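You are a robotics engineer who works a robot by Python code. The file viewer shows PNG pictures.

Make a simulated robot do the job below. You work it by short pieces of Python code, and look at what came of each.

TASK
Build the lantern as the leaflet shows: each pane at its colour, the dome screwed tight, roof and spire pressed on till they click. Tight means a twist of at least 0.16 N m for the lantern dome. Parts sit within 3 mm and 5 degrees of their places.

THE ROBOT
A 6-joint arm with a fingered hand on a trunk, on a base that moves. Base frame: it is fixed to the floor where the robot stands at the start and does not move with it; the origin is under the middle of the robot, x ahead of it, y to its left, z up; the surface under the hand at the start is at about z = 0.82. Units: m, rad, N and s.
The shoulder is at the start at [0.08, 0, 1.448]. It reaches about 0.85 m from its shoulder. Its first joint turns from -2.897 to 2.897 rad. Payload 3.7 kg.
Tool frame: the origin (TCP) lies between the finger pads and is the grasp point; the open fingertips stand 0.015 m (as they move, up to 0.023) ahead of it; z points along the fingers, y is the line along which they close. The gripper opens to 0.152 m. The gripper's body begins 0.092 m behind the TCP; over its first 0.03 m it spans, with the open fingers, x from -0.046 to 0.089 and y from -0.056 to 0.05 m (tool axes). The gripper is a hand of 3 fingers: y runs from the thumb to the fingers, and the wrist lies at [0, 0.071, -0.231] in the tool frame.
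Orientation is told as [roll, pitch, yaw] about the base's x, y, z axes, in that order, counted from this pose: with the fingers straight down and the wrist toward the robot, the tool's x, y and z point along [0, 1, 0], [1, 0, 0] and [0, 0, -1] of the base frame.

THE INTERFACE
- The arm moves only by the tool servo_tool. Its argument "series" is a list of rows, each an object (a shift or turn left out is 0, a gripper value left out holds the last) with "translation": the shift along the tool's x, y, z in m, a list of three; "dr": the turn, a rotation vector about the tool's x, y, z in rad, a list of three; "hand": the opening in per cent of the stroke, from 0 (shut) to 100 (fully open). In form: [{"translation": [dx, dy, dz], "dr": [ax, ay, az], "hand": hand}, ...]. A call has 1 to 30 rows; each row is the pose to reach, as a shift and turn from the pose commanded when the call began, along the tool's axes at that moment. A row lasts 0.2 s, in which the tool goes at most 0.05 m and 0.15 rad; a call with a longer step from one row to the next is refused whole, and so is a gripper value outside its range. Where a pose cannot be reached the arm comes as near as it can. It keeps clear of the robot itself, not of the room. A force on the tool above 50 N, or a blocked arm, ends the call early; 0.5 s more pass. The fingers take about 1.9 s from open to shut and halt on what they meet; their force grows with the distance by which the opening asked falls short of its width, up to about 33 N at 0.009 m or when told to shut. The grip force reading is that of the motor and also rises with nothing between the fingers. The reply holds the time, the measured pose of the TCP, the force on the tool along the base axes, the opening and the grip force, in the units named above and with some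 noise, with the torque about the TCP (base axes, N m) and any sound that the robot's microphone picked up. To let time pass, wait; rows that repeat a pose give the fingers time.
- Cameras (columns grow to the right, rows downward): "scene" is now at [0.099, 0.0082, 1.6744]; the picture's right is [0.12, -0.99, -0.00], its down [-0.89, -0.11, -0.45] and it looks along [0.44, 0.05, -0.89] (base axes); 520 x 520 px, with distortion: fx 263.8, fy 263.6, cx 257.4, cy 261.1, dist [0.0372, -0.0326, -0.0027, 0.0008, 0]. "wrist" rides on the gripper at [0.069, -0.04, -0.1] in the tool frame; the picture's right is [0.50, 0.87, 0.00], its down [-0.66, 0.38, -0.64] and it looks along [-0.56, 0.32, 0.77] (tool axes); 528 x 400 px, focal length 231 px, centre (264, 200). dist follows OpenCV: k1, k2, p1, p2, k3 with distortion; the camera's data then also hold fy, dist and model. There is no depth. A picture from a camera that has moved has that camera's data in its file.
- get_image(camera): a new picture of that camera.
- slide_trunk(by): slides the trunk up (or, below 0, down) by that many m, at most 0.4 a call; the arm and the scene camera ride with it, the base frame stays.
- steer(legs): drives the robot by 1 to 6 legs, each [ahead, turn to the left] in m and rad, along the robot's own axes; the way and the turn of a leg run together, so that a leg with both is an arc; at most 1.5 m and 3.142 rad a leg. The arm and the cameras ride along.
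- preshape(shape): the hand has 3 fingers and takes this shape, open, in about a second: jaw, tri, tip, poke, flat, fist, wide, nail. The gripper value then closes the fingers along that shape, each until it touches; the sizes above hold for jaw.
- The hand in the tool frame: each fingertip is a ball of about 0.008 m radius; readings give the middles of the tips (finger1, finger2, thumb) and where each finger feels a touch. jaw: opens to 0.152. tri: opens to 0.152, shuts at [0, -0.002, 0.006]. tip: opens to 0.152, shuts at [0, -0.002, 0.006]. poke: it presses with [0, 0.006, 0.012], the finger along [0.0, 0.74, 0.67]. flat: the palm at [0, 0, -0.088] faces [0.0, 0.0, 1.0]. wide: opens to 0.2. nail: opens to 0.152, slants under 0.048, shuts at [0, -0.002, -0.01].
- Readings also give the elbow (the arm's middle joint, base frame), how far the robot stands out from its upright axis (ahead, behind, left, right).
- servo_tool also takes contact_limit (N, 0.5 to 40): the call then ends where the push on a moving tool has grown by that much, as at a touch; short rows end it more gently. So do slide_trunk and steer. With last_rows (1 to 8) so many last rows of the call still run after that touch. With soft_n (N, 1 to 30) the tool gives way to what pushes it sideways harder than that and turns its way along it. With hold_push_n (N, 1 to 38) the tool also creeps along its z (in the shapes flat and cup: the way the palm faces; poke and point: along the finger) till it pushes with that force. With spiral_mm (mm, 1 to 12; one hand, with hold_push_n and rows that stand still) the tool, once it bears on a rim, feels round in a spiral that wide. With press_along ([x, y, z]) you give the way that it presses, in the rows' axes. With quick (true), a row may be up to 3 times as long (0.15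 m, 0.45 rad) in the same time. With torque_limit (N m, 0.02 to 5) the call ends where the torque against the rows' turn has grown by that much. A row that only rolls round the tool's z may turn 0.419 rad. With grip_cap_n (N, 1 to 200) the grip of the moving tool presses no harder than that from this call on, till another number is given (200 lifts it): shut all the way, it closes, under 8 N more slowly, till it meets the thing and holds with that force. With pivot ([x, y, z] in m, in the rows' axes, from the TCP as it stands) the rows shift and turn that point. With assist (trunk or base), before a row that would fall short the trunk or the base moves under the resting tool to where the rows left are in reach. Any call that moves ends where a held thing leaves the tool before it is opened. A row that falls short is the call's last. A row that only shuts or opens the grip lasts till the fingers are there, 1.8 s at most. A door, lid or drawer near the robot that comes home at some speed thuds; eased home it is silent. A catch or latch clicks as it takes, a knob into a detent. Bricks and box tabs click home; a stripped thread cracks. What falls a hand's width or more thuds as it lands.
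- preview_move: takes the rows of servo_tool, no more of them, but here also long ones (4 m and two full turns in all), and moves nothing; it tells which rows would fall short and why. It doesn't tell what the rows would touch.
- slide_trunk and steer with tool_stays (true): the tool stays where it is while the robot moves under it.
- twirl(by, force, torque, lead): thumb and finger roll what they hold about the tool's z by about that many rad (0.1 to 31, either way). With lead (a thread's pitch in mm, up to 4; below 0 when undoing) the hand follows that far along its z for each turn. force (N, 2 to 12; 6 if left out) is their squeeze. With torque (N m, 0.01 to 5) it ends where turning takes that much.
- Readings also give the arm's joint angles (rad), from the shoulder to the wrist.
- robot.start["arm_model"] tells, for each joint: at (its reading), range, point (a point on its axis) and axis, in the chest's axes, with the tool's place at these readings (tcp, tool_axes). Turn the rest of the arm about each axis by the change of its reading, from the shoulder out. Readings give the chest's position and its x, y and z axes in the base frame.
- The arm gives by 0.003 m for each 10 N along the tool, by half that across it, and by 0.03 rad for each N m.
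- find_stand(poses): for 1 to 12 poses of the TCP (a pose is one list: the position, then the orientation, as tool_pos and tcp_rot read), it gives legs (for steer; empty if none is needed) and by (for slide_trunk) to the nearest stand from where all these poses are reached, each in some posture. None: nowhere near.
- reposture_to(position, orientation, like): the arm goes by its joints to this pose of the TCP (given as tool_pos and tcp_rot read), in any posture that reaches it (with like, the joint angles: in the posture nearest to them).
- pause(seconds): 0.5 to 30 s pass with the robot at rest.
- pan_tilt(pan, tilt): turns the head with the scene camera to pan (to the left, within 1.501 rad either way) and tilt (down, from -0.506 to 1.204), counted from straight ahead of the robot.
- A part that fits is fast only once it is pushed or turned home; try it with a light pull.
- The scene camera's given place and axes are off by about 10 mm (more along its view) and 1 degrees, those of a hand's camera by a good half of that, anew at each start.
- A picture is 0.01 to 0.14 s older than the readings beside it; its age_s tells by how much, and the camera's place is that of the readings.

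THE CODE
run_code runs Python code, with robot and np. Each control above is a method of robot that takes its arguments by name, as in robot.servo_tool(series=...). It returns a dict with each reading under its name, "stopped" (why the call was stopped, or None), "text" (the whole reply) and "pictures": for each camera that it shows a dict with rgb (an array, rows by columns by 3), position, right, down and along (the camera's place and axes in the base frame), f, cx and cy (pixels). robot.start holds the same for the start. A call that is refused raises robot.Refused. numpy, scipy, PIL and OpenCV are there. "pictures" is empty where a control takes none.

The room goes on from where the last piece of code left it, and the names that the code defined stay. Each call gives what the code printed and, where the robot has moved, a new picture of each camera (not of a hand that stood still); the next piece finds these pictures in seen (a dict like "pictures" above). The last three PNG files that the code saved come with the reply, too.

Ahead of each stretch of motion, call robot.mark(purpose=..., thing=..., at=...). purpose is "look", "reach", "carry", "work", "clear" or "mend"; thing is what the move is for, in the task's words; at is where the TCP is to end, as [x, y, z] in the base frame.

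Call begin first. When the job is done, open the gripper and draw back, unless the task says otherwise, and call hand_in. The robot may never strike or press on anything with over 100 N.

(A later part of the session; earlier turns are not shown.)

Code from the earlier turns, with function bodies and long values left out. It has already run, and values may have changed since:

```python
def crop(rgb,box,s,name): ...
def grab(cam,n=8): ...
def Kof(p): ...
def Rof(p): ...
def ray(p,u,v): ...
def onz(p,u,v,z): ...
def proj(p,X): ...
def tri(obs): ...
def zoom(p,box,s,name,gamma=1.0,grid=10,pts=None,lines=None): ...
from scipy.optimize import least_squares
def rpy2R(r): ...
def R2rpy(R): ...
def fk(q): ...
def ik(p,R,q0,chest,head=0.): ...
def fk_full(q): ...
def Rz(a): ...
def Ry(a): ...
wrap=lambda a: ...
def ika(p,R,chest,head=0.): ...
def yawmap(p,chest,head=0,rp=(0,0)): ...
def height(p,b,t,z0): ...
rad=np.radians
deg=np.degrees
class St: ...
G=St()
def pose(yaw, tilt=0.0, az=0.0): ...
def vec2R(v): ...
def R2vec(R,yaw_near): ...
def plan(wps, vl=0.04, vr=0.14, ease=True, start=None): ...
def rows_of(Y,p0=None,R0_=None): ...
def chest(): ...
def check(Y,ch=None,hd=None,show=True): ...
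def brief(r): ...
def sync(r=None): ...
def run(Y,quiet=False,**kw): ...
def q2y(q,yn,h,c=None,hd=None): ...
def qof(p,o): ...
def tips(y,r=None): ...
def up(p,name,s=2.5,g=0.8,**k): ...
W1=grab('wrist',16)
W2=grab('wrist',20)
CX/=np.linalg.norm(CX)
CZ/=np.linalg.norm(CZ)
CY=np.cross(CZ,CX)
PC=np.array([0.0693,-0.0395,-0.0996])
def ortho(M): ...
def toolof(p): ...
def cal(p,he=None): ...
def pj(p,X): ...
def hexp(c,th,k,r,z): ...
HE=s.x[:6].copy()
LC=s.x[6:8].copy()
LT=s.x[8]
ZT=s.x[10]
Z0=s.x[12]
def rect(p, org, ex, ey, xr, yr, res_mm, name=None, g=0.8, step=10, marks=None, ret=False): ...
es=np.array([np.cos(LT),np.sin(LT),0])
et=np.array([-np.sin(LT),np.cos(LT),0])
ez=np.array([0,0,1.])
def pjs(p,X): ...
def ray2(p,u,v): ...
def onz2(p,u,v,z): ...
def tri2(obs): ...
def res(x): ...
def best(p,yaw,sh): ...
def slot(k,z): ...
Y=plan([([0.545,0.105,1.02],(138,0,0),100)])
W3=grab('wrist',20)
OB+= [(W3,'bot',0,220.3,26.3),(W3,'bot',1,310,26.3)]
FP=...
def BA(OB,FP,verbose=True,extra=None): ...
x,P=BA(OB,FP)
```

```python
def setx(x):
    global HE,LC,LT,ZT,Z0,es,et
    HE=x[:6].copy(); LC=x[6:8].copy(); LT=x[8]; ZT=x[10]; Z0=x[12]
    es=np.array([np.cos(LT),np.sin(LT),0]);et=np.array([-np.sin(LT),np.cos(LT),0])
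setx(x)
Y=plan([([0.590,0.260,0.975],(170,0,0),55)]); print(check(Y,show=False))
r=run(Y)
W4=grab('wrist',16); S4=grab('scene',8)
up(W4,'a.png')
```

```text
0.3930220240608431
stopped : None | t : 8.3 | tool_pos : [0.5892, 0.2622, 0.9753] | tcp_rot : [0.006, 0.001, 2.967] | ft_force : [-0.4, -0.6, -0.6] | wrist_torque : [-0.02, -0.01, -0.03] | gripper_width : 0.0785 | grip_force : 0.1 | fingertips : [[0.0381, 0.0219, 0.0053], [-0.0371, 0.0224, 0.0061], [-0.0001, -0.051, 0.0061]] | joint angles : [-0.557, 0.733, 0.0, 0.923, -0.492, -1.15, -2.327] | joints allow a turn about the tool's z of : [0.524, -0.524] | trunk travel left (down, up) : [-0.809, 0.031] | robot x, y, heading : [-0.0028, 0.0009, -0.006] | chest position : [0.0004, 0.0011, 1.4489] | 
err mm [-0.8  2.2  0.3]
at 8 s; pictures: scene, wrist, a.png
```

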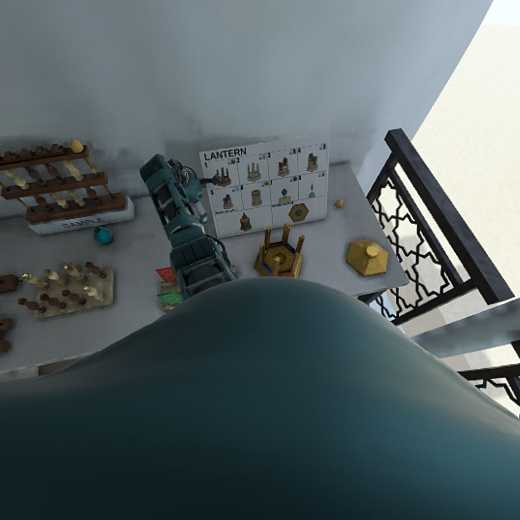

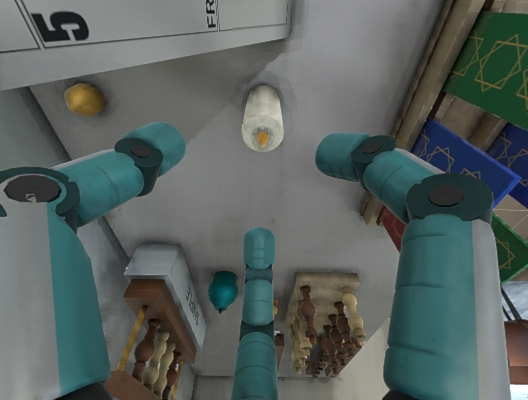

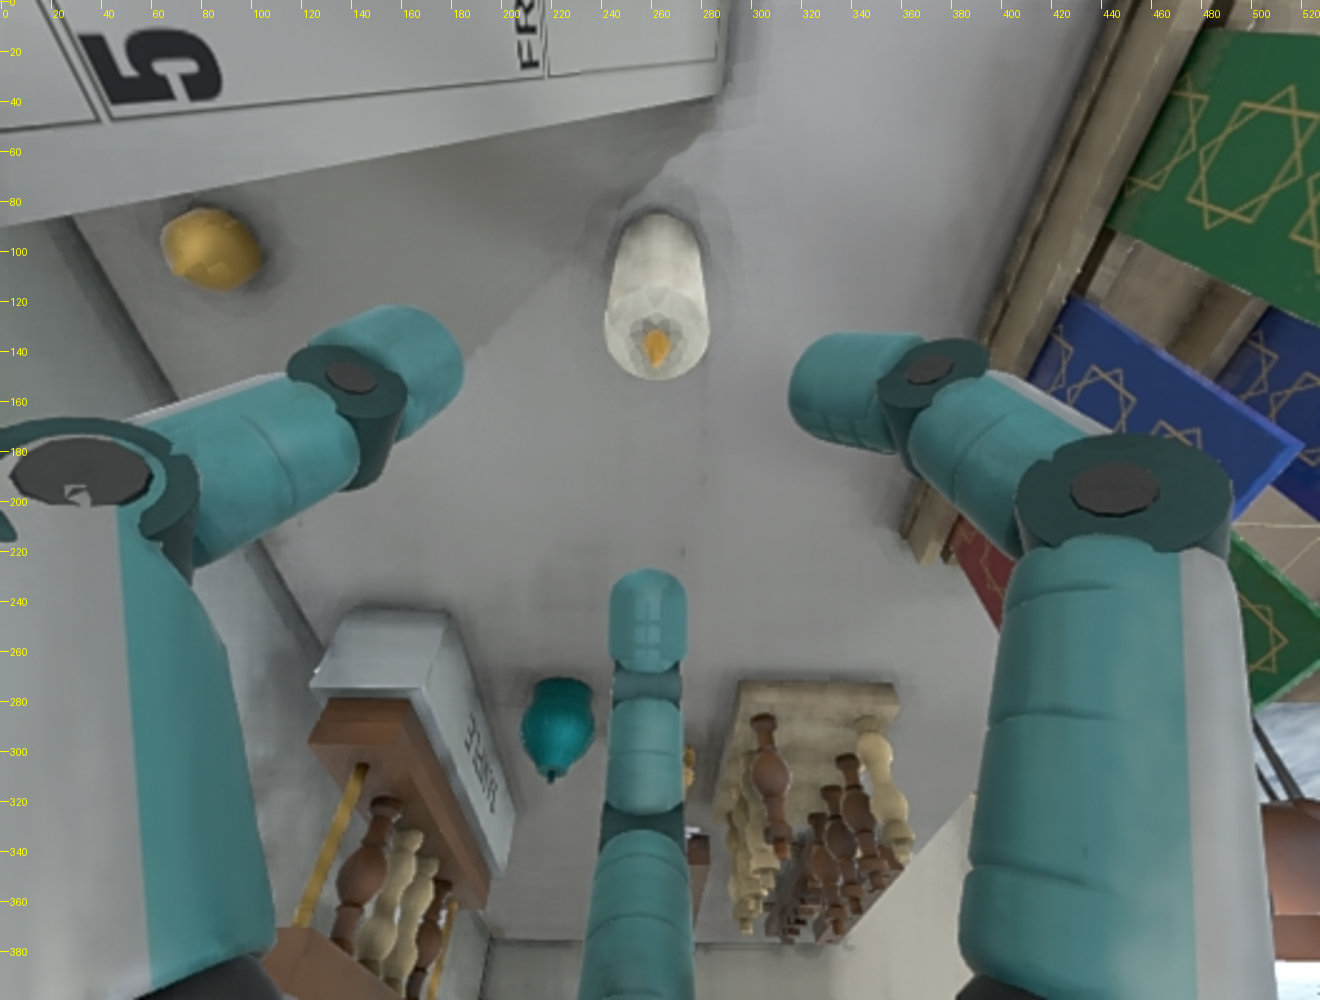

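```python
zoom(W4,(200,10,300,165),8,'a.png',0.8)
zoom(W4,(195,255,290,325),10,'b.png',0.8)
FP['lfcorner'].append((W4,285.7,23.8));FP['lf5'].append((W4,40.5,47.5));FP['lfF'].append((W4,217.7,30.3));FP['ctop'].append((W4,262,132.5));FP['flame'].append((W4,262,145.5))
x,P=BA(OB,FP);print(P)
r=robot.pause(seconds=0.5) if False else None
```

```text
[ 0.003  -0.0093  0.013  -0.0098  0.0005 -0.012   0.515  -0.0292  0.3324  0.0704  0.9601  0.0896  0.8185] 19.047320768212696
[[0.3, 0.3], [-0.1, -0.0], [-0.2, -0.1], [-0.0, 0.4], [0.1, 0.5], [-0.2, 0.4], [-0.3, -0.6], [0.8, -0.4], [-0.8, 0.6], [-0.2, -1.1], [0.0, 0.5], [-0.2, -0.8], [0.3, 0.6], [-0.1, -0.0], [-0.6, -0.4], [0.0, -0.8], [-0.4, 0.5], [1.3, -0.6], [-0.2, 0.1], [1.4, 0.2], [-0.3, -0.3], [-0.2, 0.8], [0.7, -0.1], [-0.7, 0.1], [-0.4, 0.1], [0.6, 0.0], [-0.4, 0.4], [-0.2, 0.2], [0.2, -0.1], [-0.1, 0.1], [-0.2, -0.0], [1.5, -0.0], [-0.2, -0.0], [-0.5, -0.4], [0.9, 0.8], [-0.1, -0.2], [-0.3, 0.2], [1.1, 0.1], [-0.2, -0.2], [-0.3, -0.1], [0.8, 0.5], [-0.1, -0.2]]
sd [0.0005 0.0012 0.0013 0.0017 0.0015 0.0015 0.0005 0.0003 0.0018 0.0003 0.0015 0.0003 0.0016]
{'lfcorner': array([0.5913, 0.1923, 0.8207]), 'lfT': array([0.6642, 0.1113, 0.8981]), 'lfspire': array([0.6603, 0.1099, 0.8909]), 'lfX': array([0.696 , 0.017 , 0.8985]), 'lf5': array([0.6759, 0.2222, 0.9697]), 'lfF': array([0.6327, 0.2068, 0.8951]), 'flame': array([0.5857, 0.2607, 0.9047]), 'ctop': array([0.5858, 0.2608, 0.8825])}
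at 8 s; pictures: a.png, b.png
```

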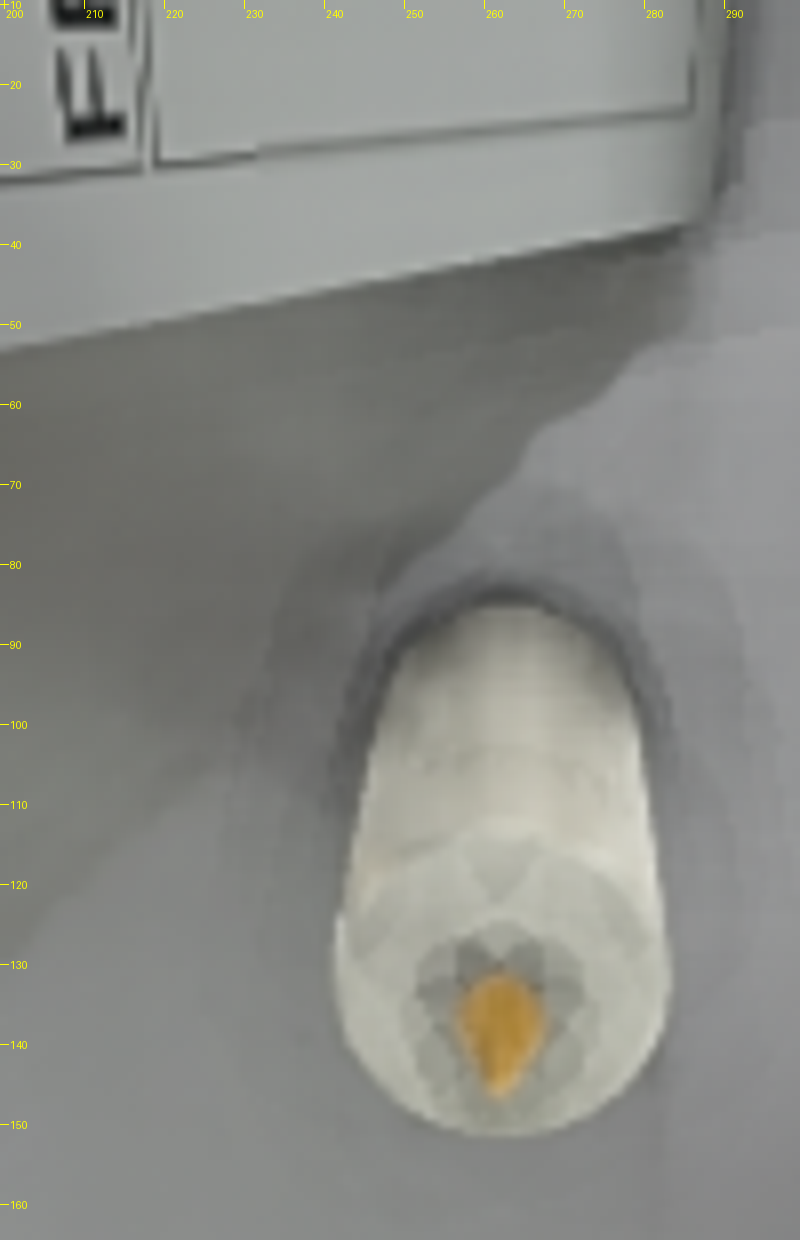

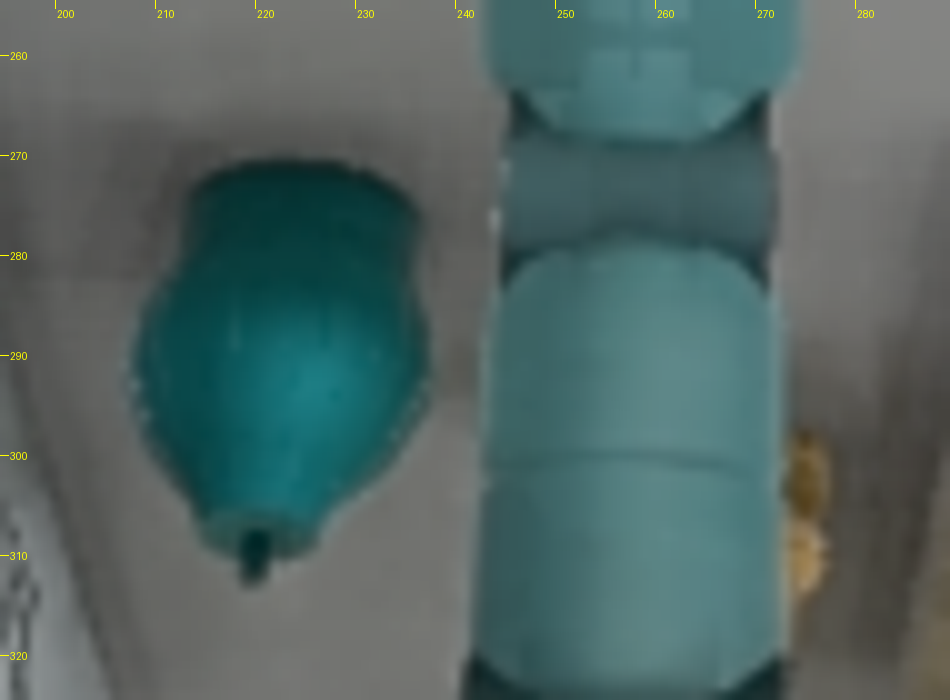

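```python
for i in range(4):
    p=robot.get_image(camera='wrist'); q=p['pictures']['wrist']; t,R=toolof(q); print(t,R2rpy(R),q['age_s'],q['f'])
print(p['text'])
t,R=toolof(W3);print(t,R2rpy(R))
zoom(W2,(0,70,125,215),8,'a.png',0.7)
zoom(W2,(400,70,528,215),8,'b.png',0.7)
zoom(W2,(215,250,300,400),8,'c.png',0.7)
```

```text
[0.5877 0.2606 0.9744] [ 0.0053 -0.0005  2.9707] 0.095 231.3
[0.5877 0.2606 0.9744] [ 0.0053 -0.0005  2.9707] 0.095 231.3
[0.5877 0.2606 0.9744] [ 0.0053 -0.0005  2.9707] 0.095 231.3
[0.5877 0.2606 0.9744] [ 0.0053 -0.0005  2.9707] 0.095 231.3
taken
[0.5459 0.1058 1.0173] [0.0054 0.0022 2.4092]
at 8 s; pictures: a.png, b.png, c.png
```

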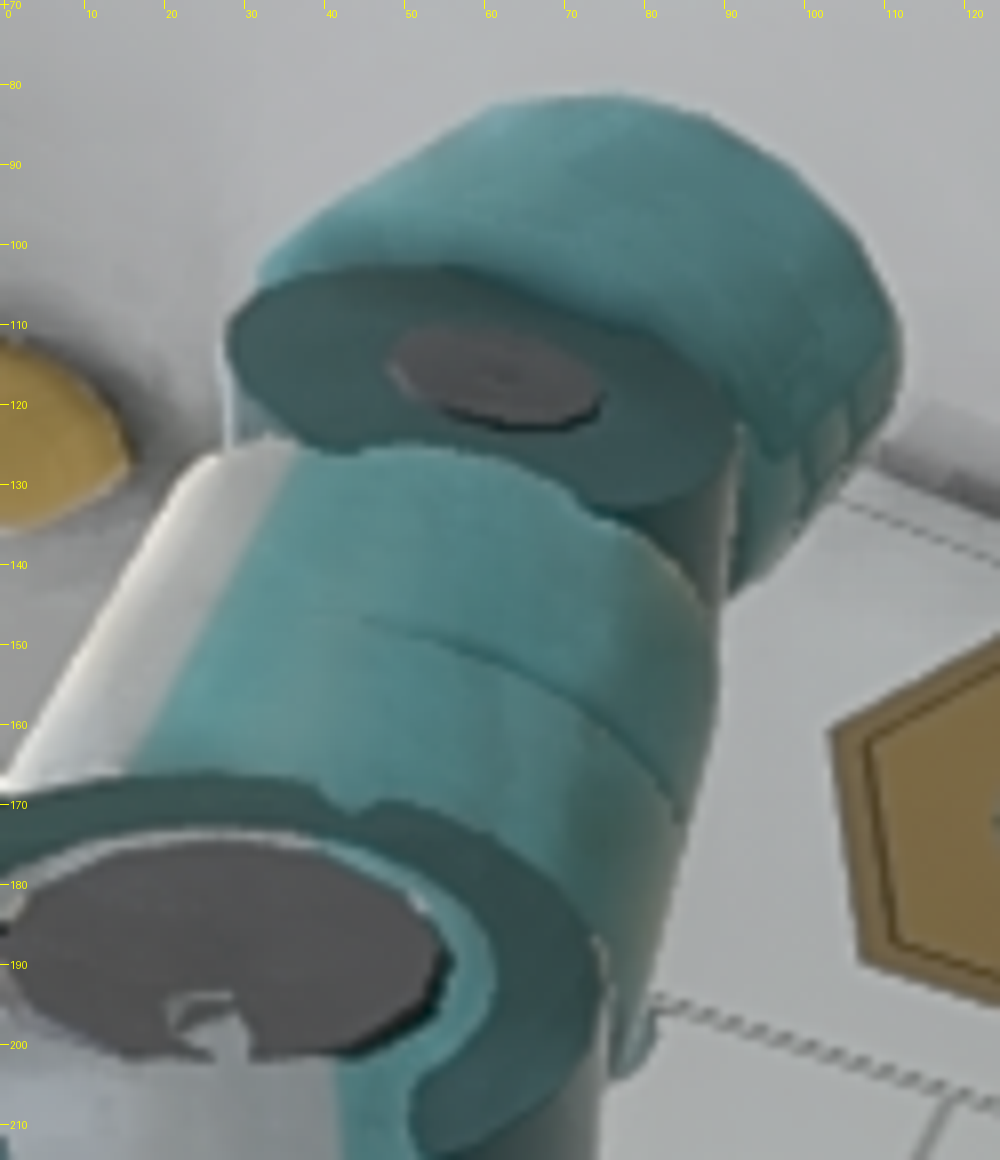

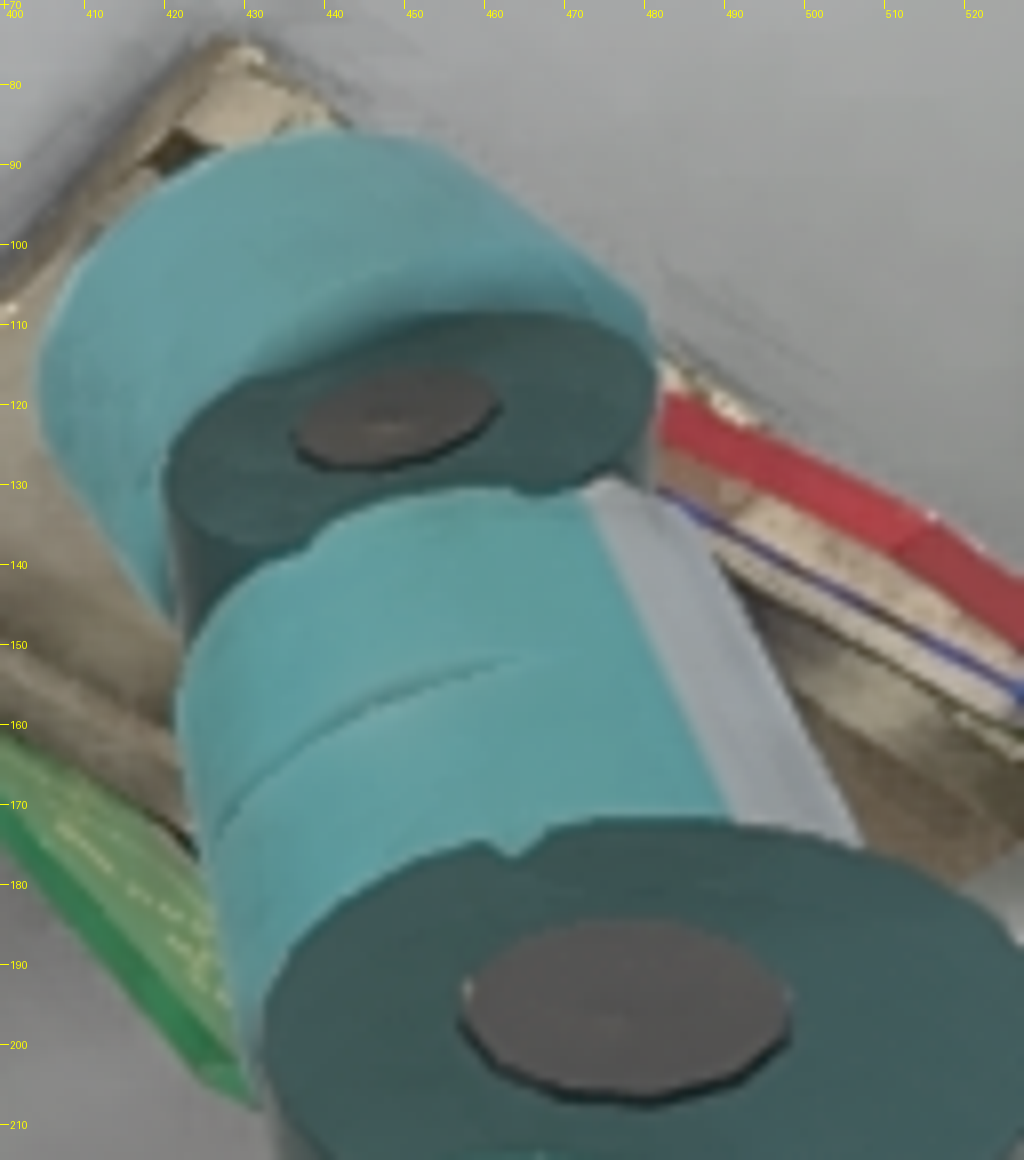

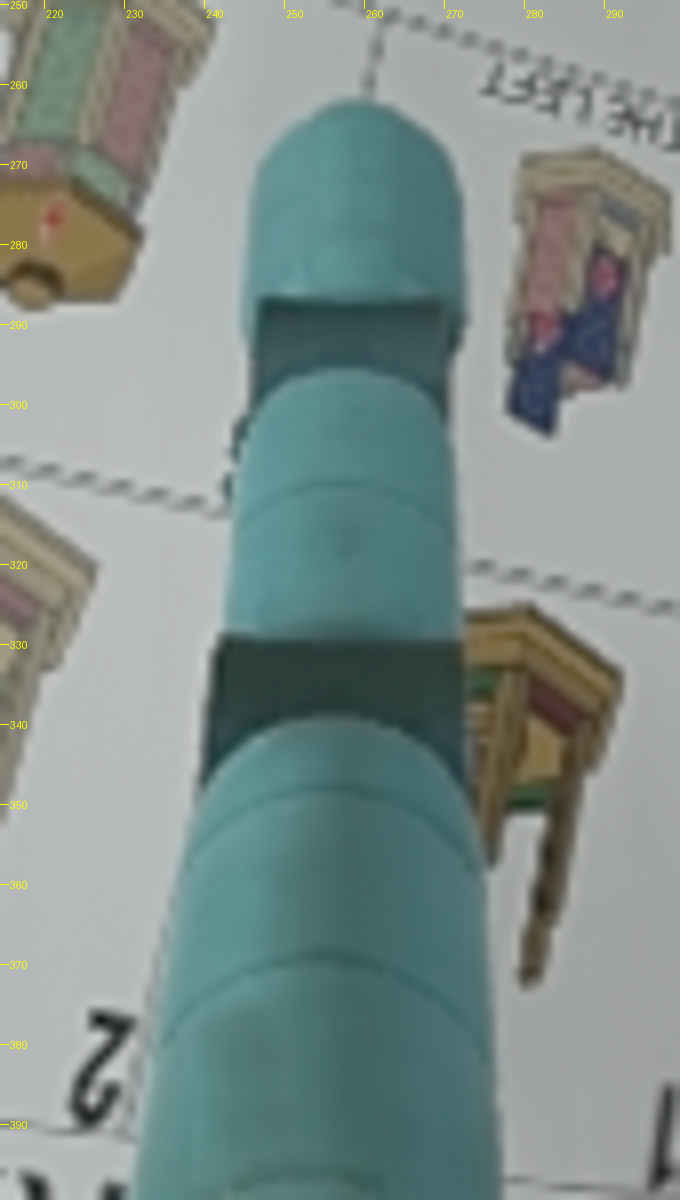

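```python
def circ(c,r,n,m=40):
    n=np.array(n,float);n/=np.linalg.norm(n);a=np.cross(n,[0.3,0.5,0.8]);a/=np.linalg.norm(a);b=np.cross(n,a)
    t=np.linspace(0,2*np.pi,m)[:,None];return np.array(c)+r*(np.cos(t)*a+np.sin(t)*b)
def BA2(OB,FP,sp=0.0005,sr=0.002,sf=0.01,st=0.005,verbose=True,extra=None,nextra=0,x_extra=[]):
    names=list(FP); X0=[tri2([(cal(p),u,v) for p,u,v in FP[n]])[0] for n in names]
    views=[]
    for p in [o[0] for o in OB]+[o[0] for n in names for o in FP[n]]:
        if not any(p is q for q in views): views.append(p)
    nv=len(views);o1=14;o2=o1+6*nv;o3=o2+3*len(names)
    def res(x):
        he=x[:7];c=x[7:9];th=x[9];out=[]
        cc={id(p):cal(p,he+np.r_[x[o1+6*i:o1+6*i+6],0]) for i,p in enumerate(views)}
        for p,n,k,u,v in OB:
            X=hexp(c,th,k,*(x[10:12] if n=='top' else x[12:14])); out+=list(pj(cc[id(p)],X)[0]-[u,v])
        P={n:x[o2+3*i:o2+3*i+3] for i,n in enumerate(names)}
        for n in names:
            for p,u,v in FP[n]: out+=list(pj(cc[id(p)],P[n])[0]-[u,v])
        ex=extra(P,he,x[o3:]) if extra else []
        pv=x[o1:o2].reshape(-1,6)
        return np.r_[np.array(out)/0.5,ex,he[:3]/st,he[3:6]/0.01,he[6]/sf,(pv[:,:3]/sp).ravel(),(pv[:,3:]/sr).ravel()]
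    s=least_squares(res,np.r_[HE[:6],0,LC,LT,0.0714,ZT,0.091,Z0,np.zeros(6*nv),np.ravel(X0),x_extra],loss='soft_l1',f_scale=2,x_scale=0.001)
    if verbose:
        n=2*(len(OB)+sum(len(v) for v in FP.values()))
        print(s.x[:14],deg(s.x[9]),'cost',s.cost,'rms',np.sqrt(np.mean((s.fun[:n]*.5)**2)));print('sd',np.sqrt(np.diag(np.linalg.inv(s.jac.T@s.jac)))[:14]);print((s.x[o1:o2].reshape(-1,6)*1000).round(1).tolist(),s.x[o3:])
    return s.x,{n:s.x[o2+3*i:o2+3*i+3] for i,n in enumerate(names)}
TOOLCAM=dict(position=PC,right=CX,down=CY,along=CZ,f=231.3,cx=264.,cy=200.)
def extra(P,he,xe):
    c=cal(TOOLCAM,he); A=Rz(rad(-30))
    m=lambda X,sg:A@np.array([X[0],sg*X[1],X[2]])
    o=[(P['lfT'][2]-P['lfF'][2])/0.0003,(P['lfT'][2]-P['lfX'][2])/0.0003,(P['flame']-P['ctop'])[0]/0.0005,(P['flame']-P['ctop'])[1]/0.0005]
    # distal axle of thumb and finger1 mirror each other; it lies about 8 mm off the finger's plane
    X=Rz(rad(60))@np.array([xe[0],-0.0095,xe[1]])
    o+=list((pj(c,m(X,-1))[0]-[61.5,116.3])/1.0)+list((pj(c,m(X,1))[0]-[448.5,121.3])/1.0)
    for Xc,(u,v) in (([-0.084,0,0.006],(259.3,275)),([-0.075,0,-0.06],(254.5,390))): o.append((pj(c,m(Xc,1))[0,0]-u)/0.7)
    return o
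for kw in (dict(sf=1e-4),dict(sf=0.02),dict(sf=1e-4,sp=0.001,sr=0.004)):
    x,P=BA2(OB,FP,extra=extra,x_extra=[0.09,-0.01],**kw); print(P['ctop'],np.round(extra(P,x[:7],x[-2:]),1))
T100=np.array([[0.0732,0.0418,0.0059],[-0.0724,0.0422,0.006],[0.0005,-0.0837,0.006]]);T55=np.array(G.last['fingertips'])
c=cal(TOOLCAM,x[:7])
L=lambda T,c:[pj(c,circ(t,0.008,t-c['position'])) for t in T]
up(W2,'a.png',lines=L(T100,c));up(W4,'b.png',lines=L(T55,c));up(W2,'c.png',lines=L(T100,TOOLCAM))
```

```text
[ 0.0029 -0.0049  0.0086 -0.0088 -0.0001 -0.0142  0.      0.5157 -0.029   0.3335  0.0711  0.965   0.0902  0.8214] 19.106879643363587 cost 21.910442228123927 rms 0.3057737786305809
sd [0.0004 0.0025 0.0027 0.0023 0.0026 0.0018 0.0001 0.0006 0.0005 0.0027 0.0004 0.0034 0.0004 0.0033]
[[-0.1, 0.0, -0.4, 0.1, -0.1, 1.7], [-0.1, 0.0, 0.5, -1.2, -1.7, 0.4], [-0.1, -0.2, -0.0, 0.5, -0.3, -0.5], [0.3, 0.2, 0.1, -0.5, 2.9, -1.4], [-0.1, -0.1, -0.1, 0.6, -0.3, -0.2]] [ 0.08   -0.0138]
[0.586  0.2613 0.8881] [ 0.1 -0.1 -0.2 -0.1  0.1  0.1  0.1 -0.1 -1.2  0.9]
[ 0.0029 -0.0049  0.0086 -0.0088 -0.0001 -0.0142  0.0001  0.5157 -0.029   0.3335  0.0711  0.965   0.0902  0.8214] 19.106588869815212 cost 21.910162352556817 rms 0.3059001625894336
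sd [0.0004 0.0025 0.0028 0.0023 0.0027 0.0018 0.0036 0.0006 0.0005 0.0027 0.0004 0.0034 0.0004 0.0034]
[[-0.1, 0.0, -0.4, 0.1, -0.1, 1.8], [-0.1, 0.0, 0.5, -1.2, -1.7, 0.4], [-0.1, -0.2, -0.0, 0.5, -0.3, -0.5], [0.3, 0.2, 0.1, -0.5, 2.9, -1.4], [-0.1, -0.1, -0.1, 0.6, -0.3, -0.2]] [ 0.08   -0.0138]
[0.586  0.2613 0.8881] [ 0.1 -0.1 -0.2 -0.1  0.1  0.1  0.1 -0.1 -1.2  0.9]
[ 0.003  -0.0022  0.0054 -0.0086 -0.0004 -0.0144 -0.      0.5155 -0.029   0.3325  0.0712  0.969   0.0902  0.8255] 19.053590960249796 cost 18.094576681701852 rms 0.29085047537553393
sd [0.0005 0.003  0.0033 0.0033 0.0035 0.0022 0.0001 0.0008 0.0007 0.0036 0.0005 0.0042 0.0005 0.0042]
[[-0.1, -0.2, -0.7, -0.2, 0.1, 2.8], [-0.0, 0.0, 1.1, -2.4, -1.9, 1.5], [-0.3, -0.3, 0.0, 0.8, -0.9, -0.9], [0.2, 0.3, -0.0, -0.3, 3.9, -1.9], [-0.1, 0.0, -0.1, 0.6, -0.3, -0.5]] [ 0.0801 -0.0179]
[0.5859 0.2614 0.8923] [ 0.  -0.1 -0.2 -0.1 -0.1  0.1 -0.1 -0.1 -1.1  1.1]
at 8 s; pictures: a.png, b.png, c.png
```

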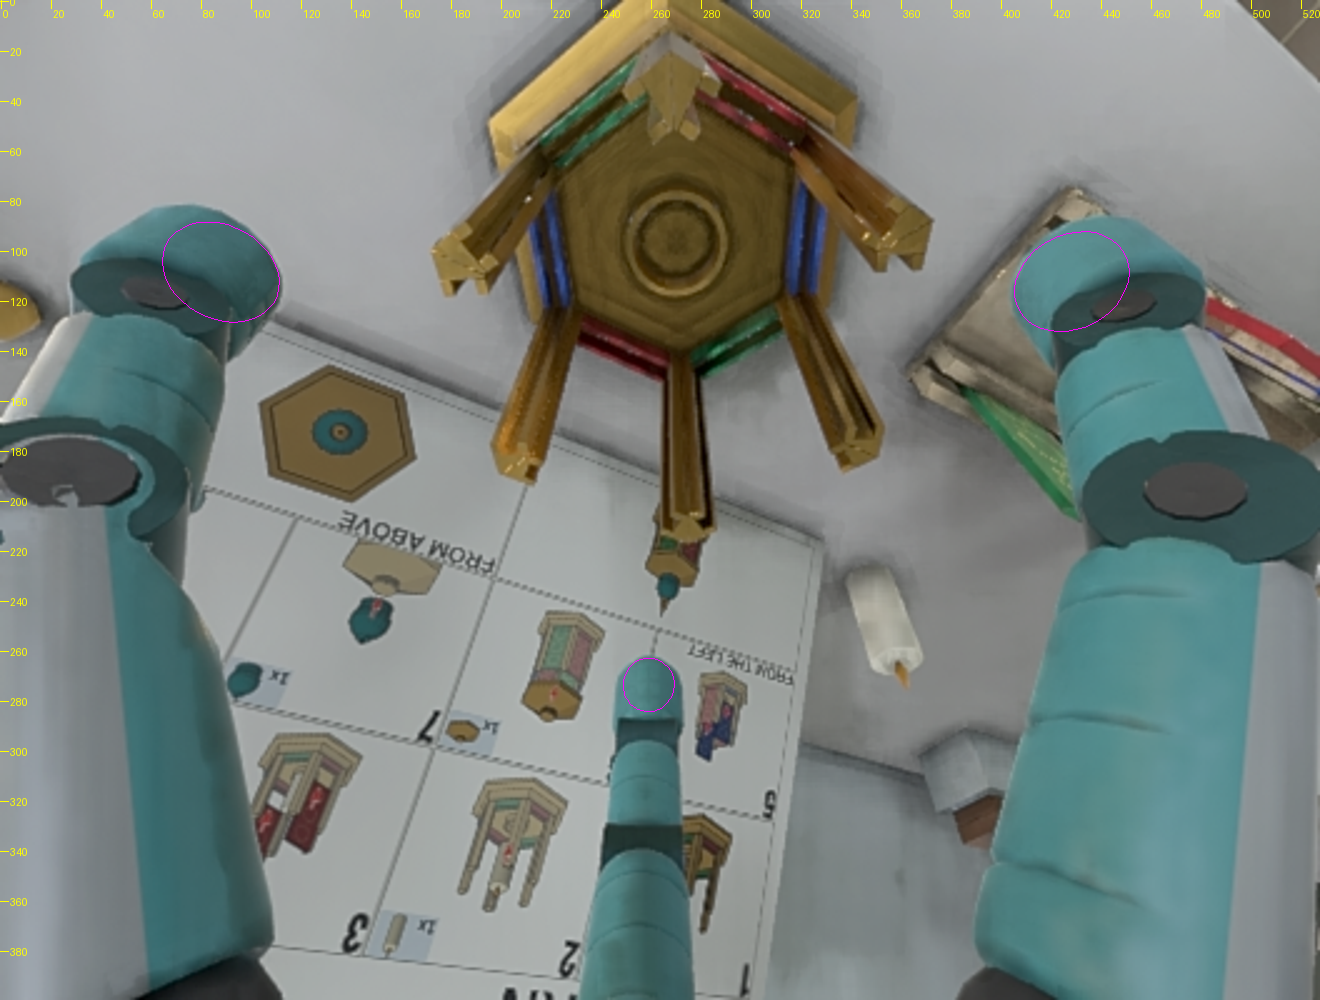

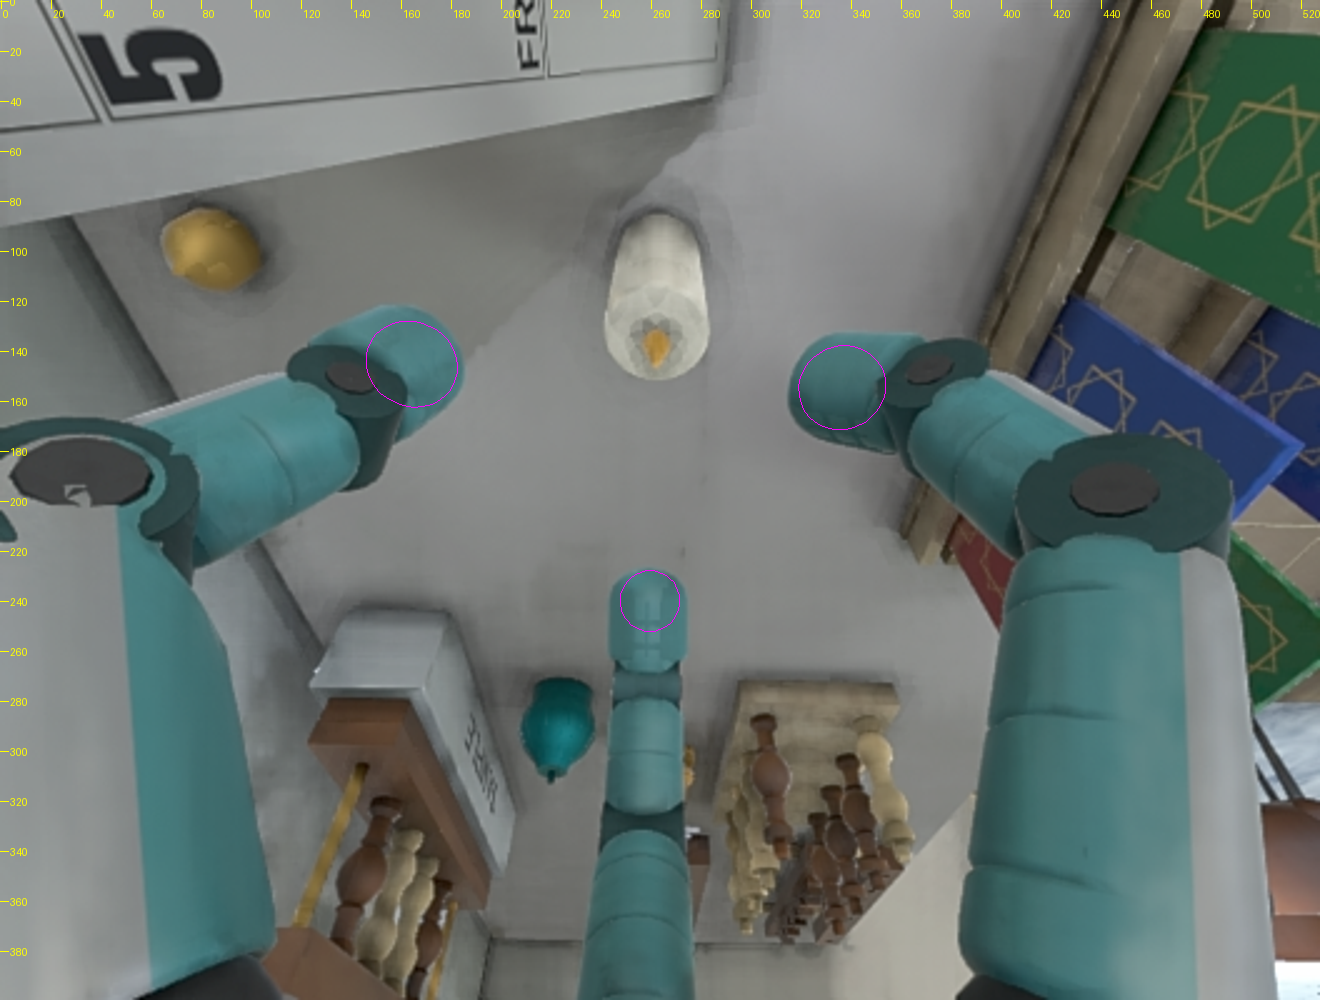

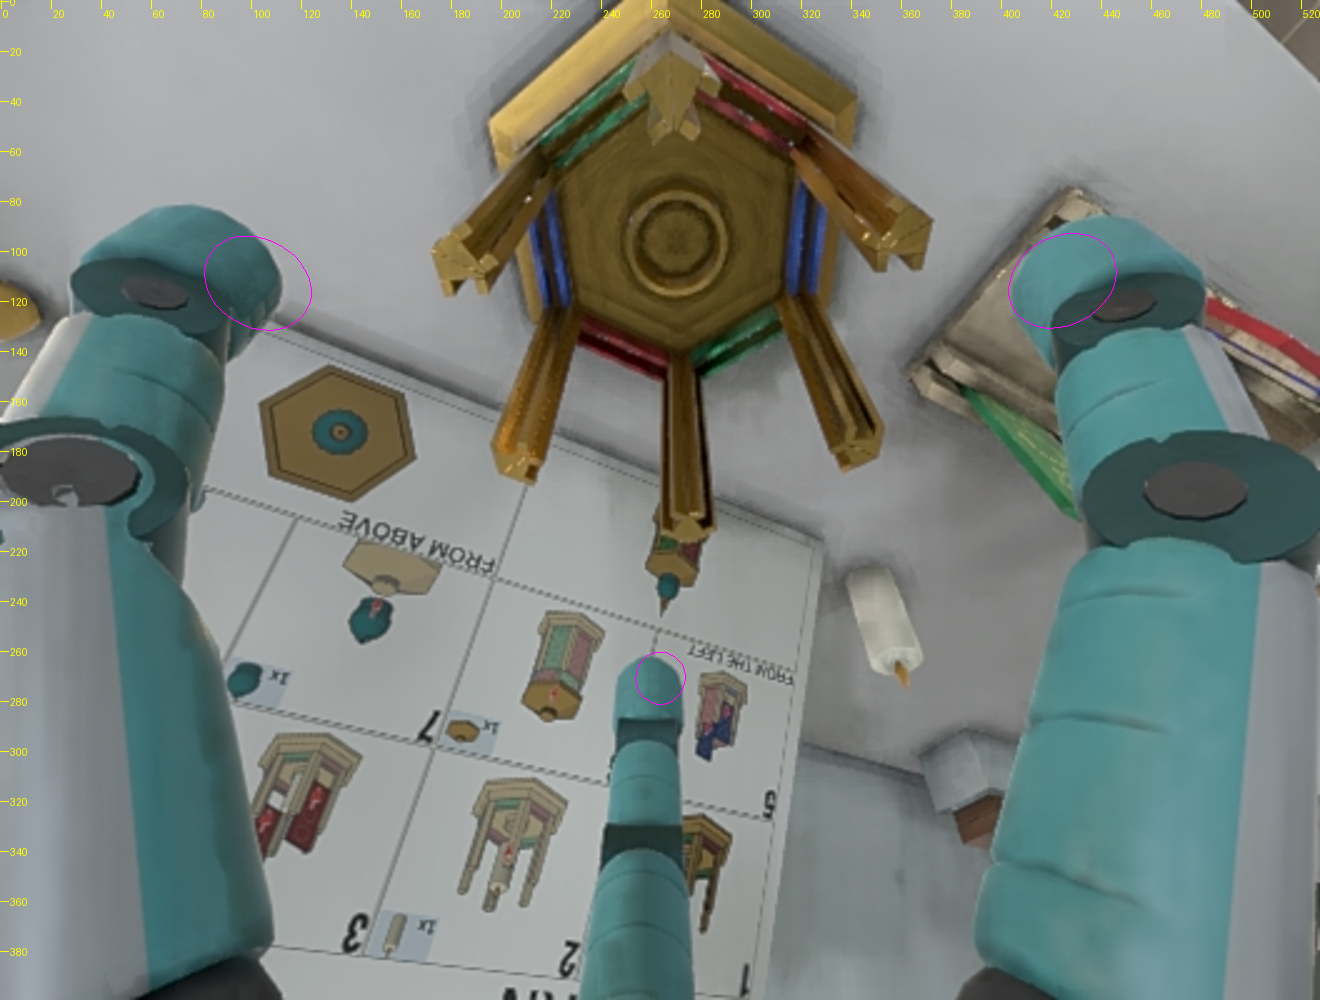

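```python
def setx2(x):
    global HE,LC,LT,ZT,Z0,es,et
    HE=x[:6].copy(); LC=x[7:9].copy(); LT=x[9]; ZT=x[11]; Z0=x[13]
    es=np.array([np.cos(LT),np.sin(LT),0]);et=np.array([-np.sin(LT),np.cos(LT),0])
setx2(x)
def trunk(by,**kw):
    r=robot.slide_trunk(by=by,**kw); z0=G.last['chest position'][2]; G.last=r
    G.p=G.p+[0,0,r['chest position'][2]-z0]; brief(r); return r
def here(h=None): return np.r_[G.p,R2vec(G.R,G.yaw),G.h if h is None else h]
def grip(h,**kw): return run(np.array([here(h)]),**kw)
C=np.array([0.586,0.2613,0.935])+0.003*pose(170)[:,1]
Y=plan([(C,170,42)],vl=0.02); print(check(Y,show=False))
r=run(Y)
r=trunk(-0.056)
W5=grab('wrist',8); w=cal(W5)
up(W5,'a.png',lines=[pj(w,circ([0.586,0.2613,z],0.016,ez)) for z in (Z0,0.892)])
```

```text
0.686158852323973
stopped : None | t : 9.6 | tool_pos : [0.582, 0.2637, 0.9356] | tcp_rot : [0.004, 0.001, 2.967] | ft_force : [-0.2, 0.2, 0.8] | wrist_torque : [0.02, -0.01, 0.0] | gripper_width : 0.0615 | grip_force : 0.1 | fingertips : [[0.0331, 0.0186, 0.0067], [-0.0335, 0.0192, 0.0059], [0.0002, -0.0404, 0.0061]] | joint angles : [-0.567, 0.737, 0.0, 0.766, -0.538, -1.021, -2.229] | joints allow a turn about the tool's z of : [0.349, -0.524] | trunk travel left (down, up) : [-0.809, 0.031] | robot x, y, heading : [-0.0028, 0.0009, -0.006] | chest position : [0.0003, 0.0011, 1.4489] | 
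err mm [-1.   1.9  0.6]
stopped : None | t : 10.8 | tool_pos : [0.5823, 0.2633, 0.8806] | tcp_rot : [0.004, 0.001, 2.967] | ft_force : [0.0, 0.2, 0.6] | wrist_torque : [0.01, -0.03, 0.0] | gripper_width : 0.0631 | grip_force : 0.0 | fingertips : [[0.0338, 0.0196, 0.0056], [-0.0337, 0.0199, 0.0059], [0.0002, -0.0404, 0.0061]] | joint angles : [-0.565, 0.73, 0.0, 0.78, -0.536, -1.026, -2.234] | trunk travel left (down, up) : [-0.753, 0.087] | robot x, y, heading : [-0.0028, 0.0009, -0.006] | chest position : [0.0001, -0.0001, 1.3936] |
at 11 s; pictures: scene, wrist, a.png
```

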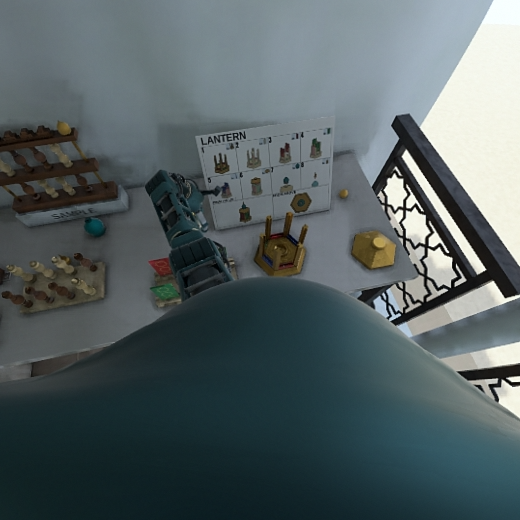

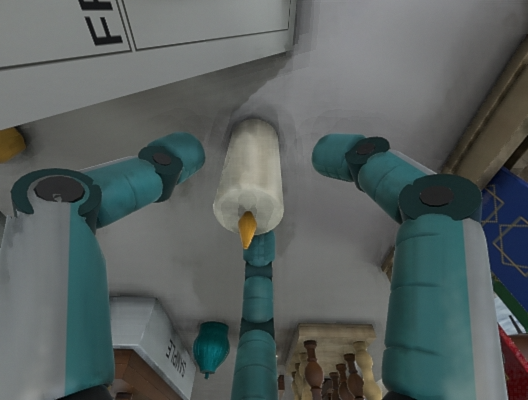

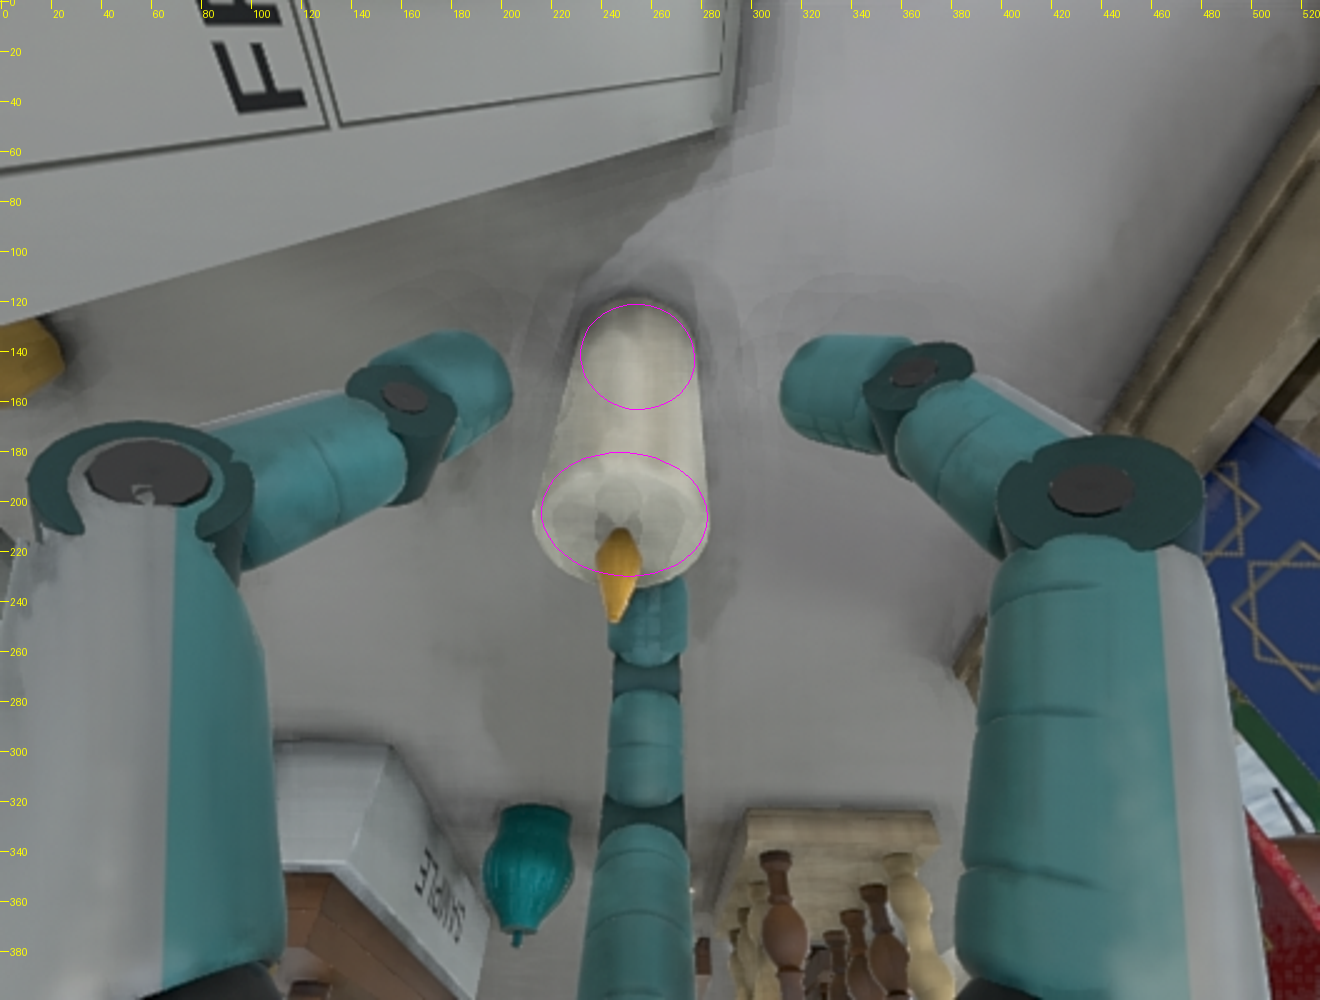

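```python
p=G.p+[0.003,-0.0015,0]
r=run(np.array([np.r_[p,170,0,0,34],np.r_[p,170,0,0,0]]),grip_cap_n=12)
r=grip(0) if r['grip_force']<8 else r
print(r['text'])
W6=grab('wrist',6); up(W6,'a.png')
```

```text
stopped : None | t : 12.7 | tool_pos : [0.5855, 0.2616, 0.8804] | tcp_rot : [0.004, 0.001, 2.967] | ft_force : [-0.5, -0.1, -0.4] | wrist_torque : [-0.03, -0.02, 0.02] | gripper_width : 0.0296 | grip_force : 12.0 | fingertips : [[0.0196, 0.0128, 0.0051], [-0.0199, 0.0123, 0.0059], [0.0, -0.0213, 0.0055]] | touch : [[0.0153, 0.0089, 0.0046], [-0.0153, 0.009, 0.0057], [0.0008, -0.0152, 0.0056]] | joint angles : [-0.562, 0.744, 0.0, 0.75, -0.538, -1.012, -2.229] | joints allow a turn about the tool's z of : [0.349, -0.524] | trunk travel left (down, up) : [-0.753, 0.087] | robot x, y, heading : [-0.0028, 0.0009, -0.006] | chest position : [0.0005, 0.0002, 1.3935] | 
err mm [-0.5  1.3  0.7]
t: 12.7
tool_pos: [0.5855, 0.2616, 0.8804]
tcp_rot: [0.004, 0.001, 2.967]
ft_force: [-0.5, -0.1, -0.4]
wrist_torque: [-0.03, -0.02, 0.02]
gripper_width: 0.0296
grip_force: 12.0
shape: jaw
fingertips: [[0.0196, 0.0128, 0.0051], [-0.0199, 0.0123, 0.0059], [0.0, -0.0213, 0.0055]]
touch: [[0.0153, 0.0089, 0.0046], [-0.0153, 0.009, 0.0057], [0.0008, -0.0152, 0.0056]]
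joint angles: [-0.562, 0.744, 0.0, 0.75, -0.538, -1.012, -2.229]
elbow: [0.2971, 0.1382, 1.1639]
joints allow a turn about the tool's z of: [0.349, -0.524]
trunk travel left (down, up): [-0.753, 0.087]
robot x, y, heading: [-0.0028, 0.0009, -0.006]
stands out: [0.653, 0.268, 0.33, 0.304]
chest position: [0.0005, 0.0002, 1.3935]
chest axes: [[1.0, 0.0, -0.0002], [0.0, 1.0, -0.0002], [0.0002, 0.0002, 1.0]]
head pan, tilt: [0.12, 1.107]
at 13 s; pictures: scene, wrist, a.png
```

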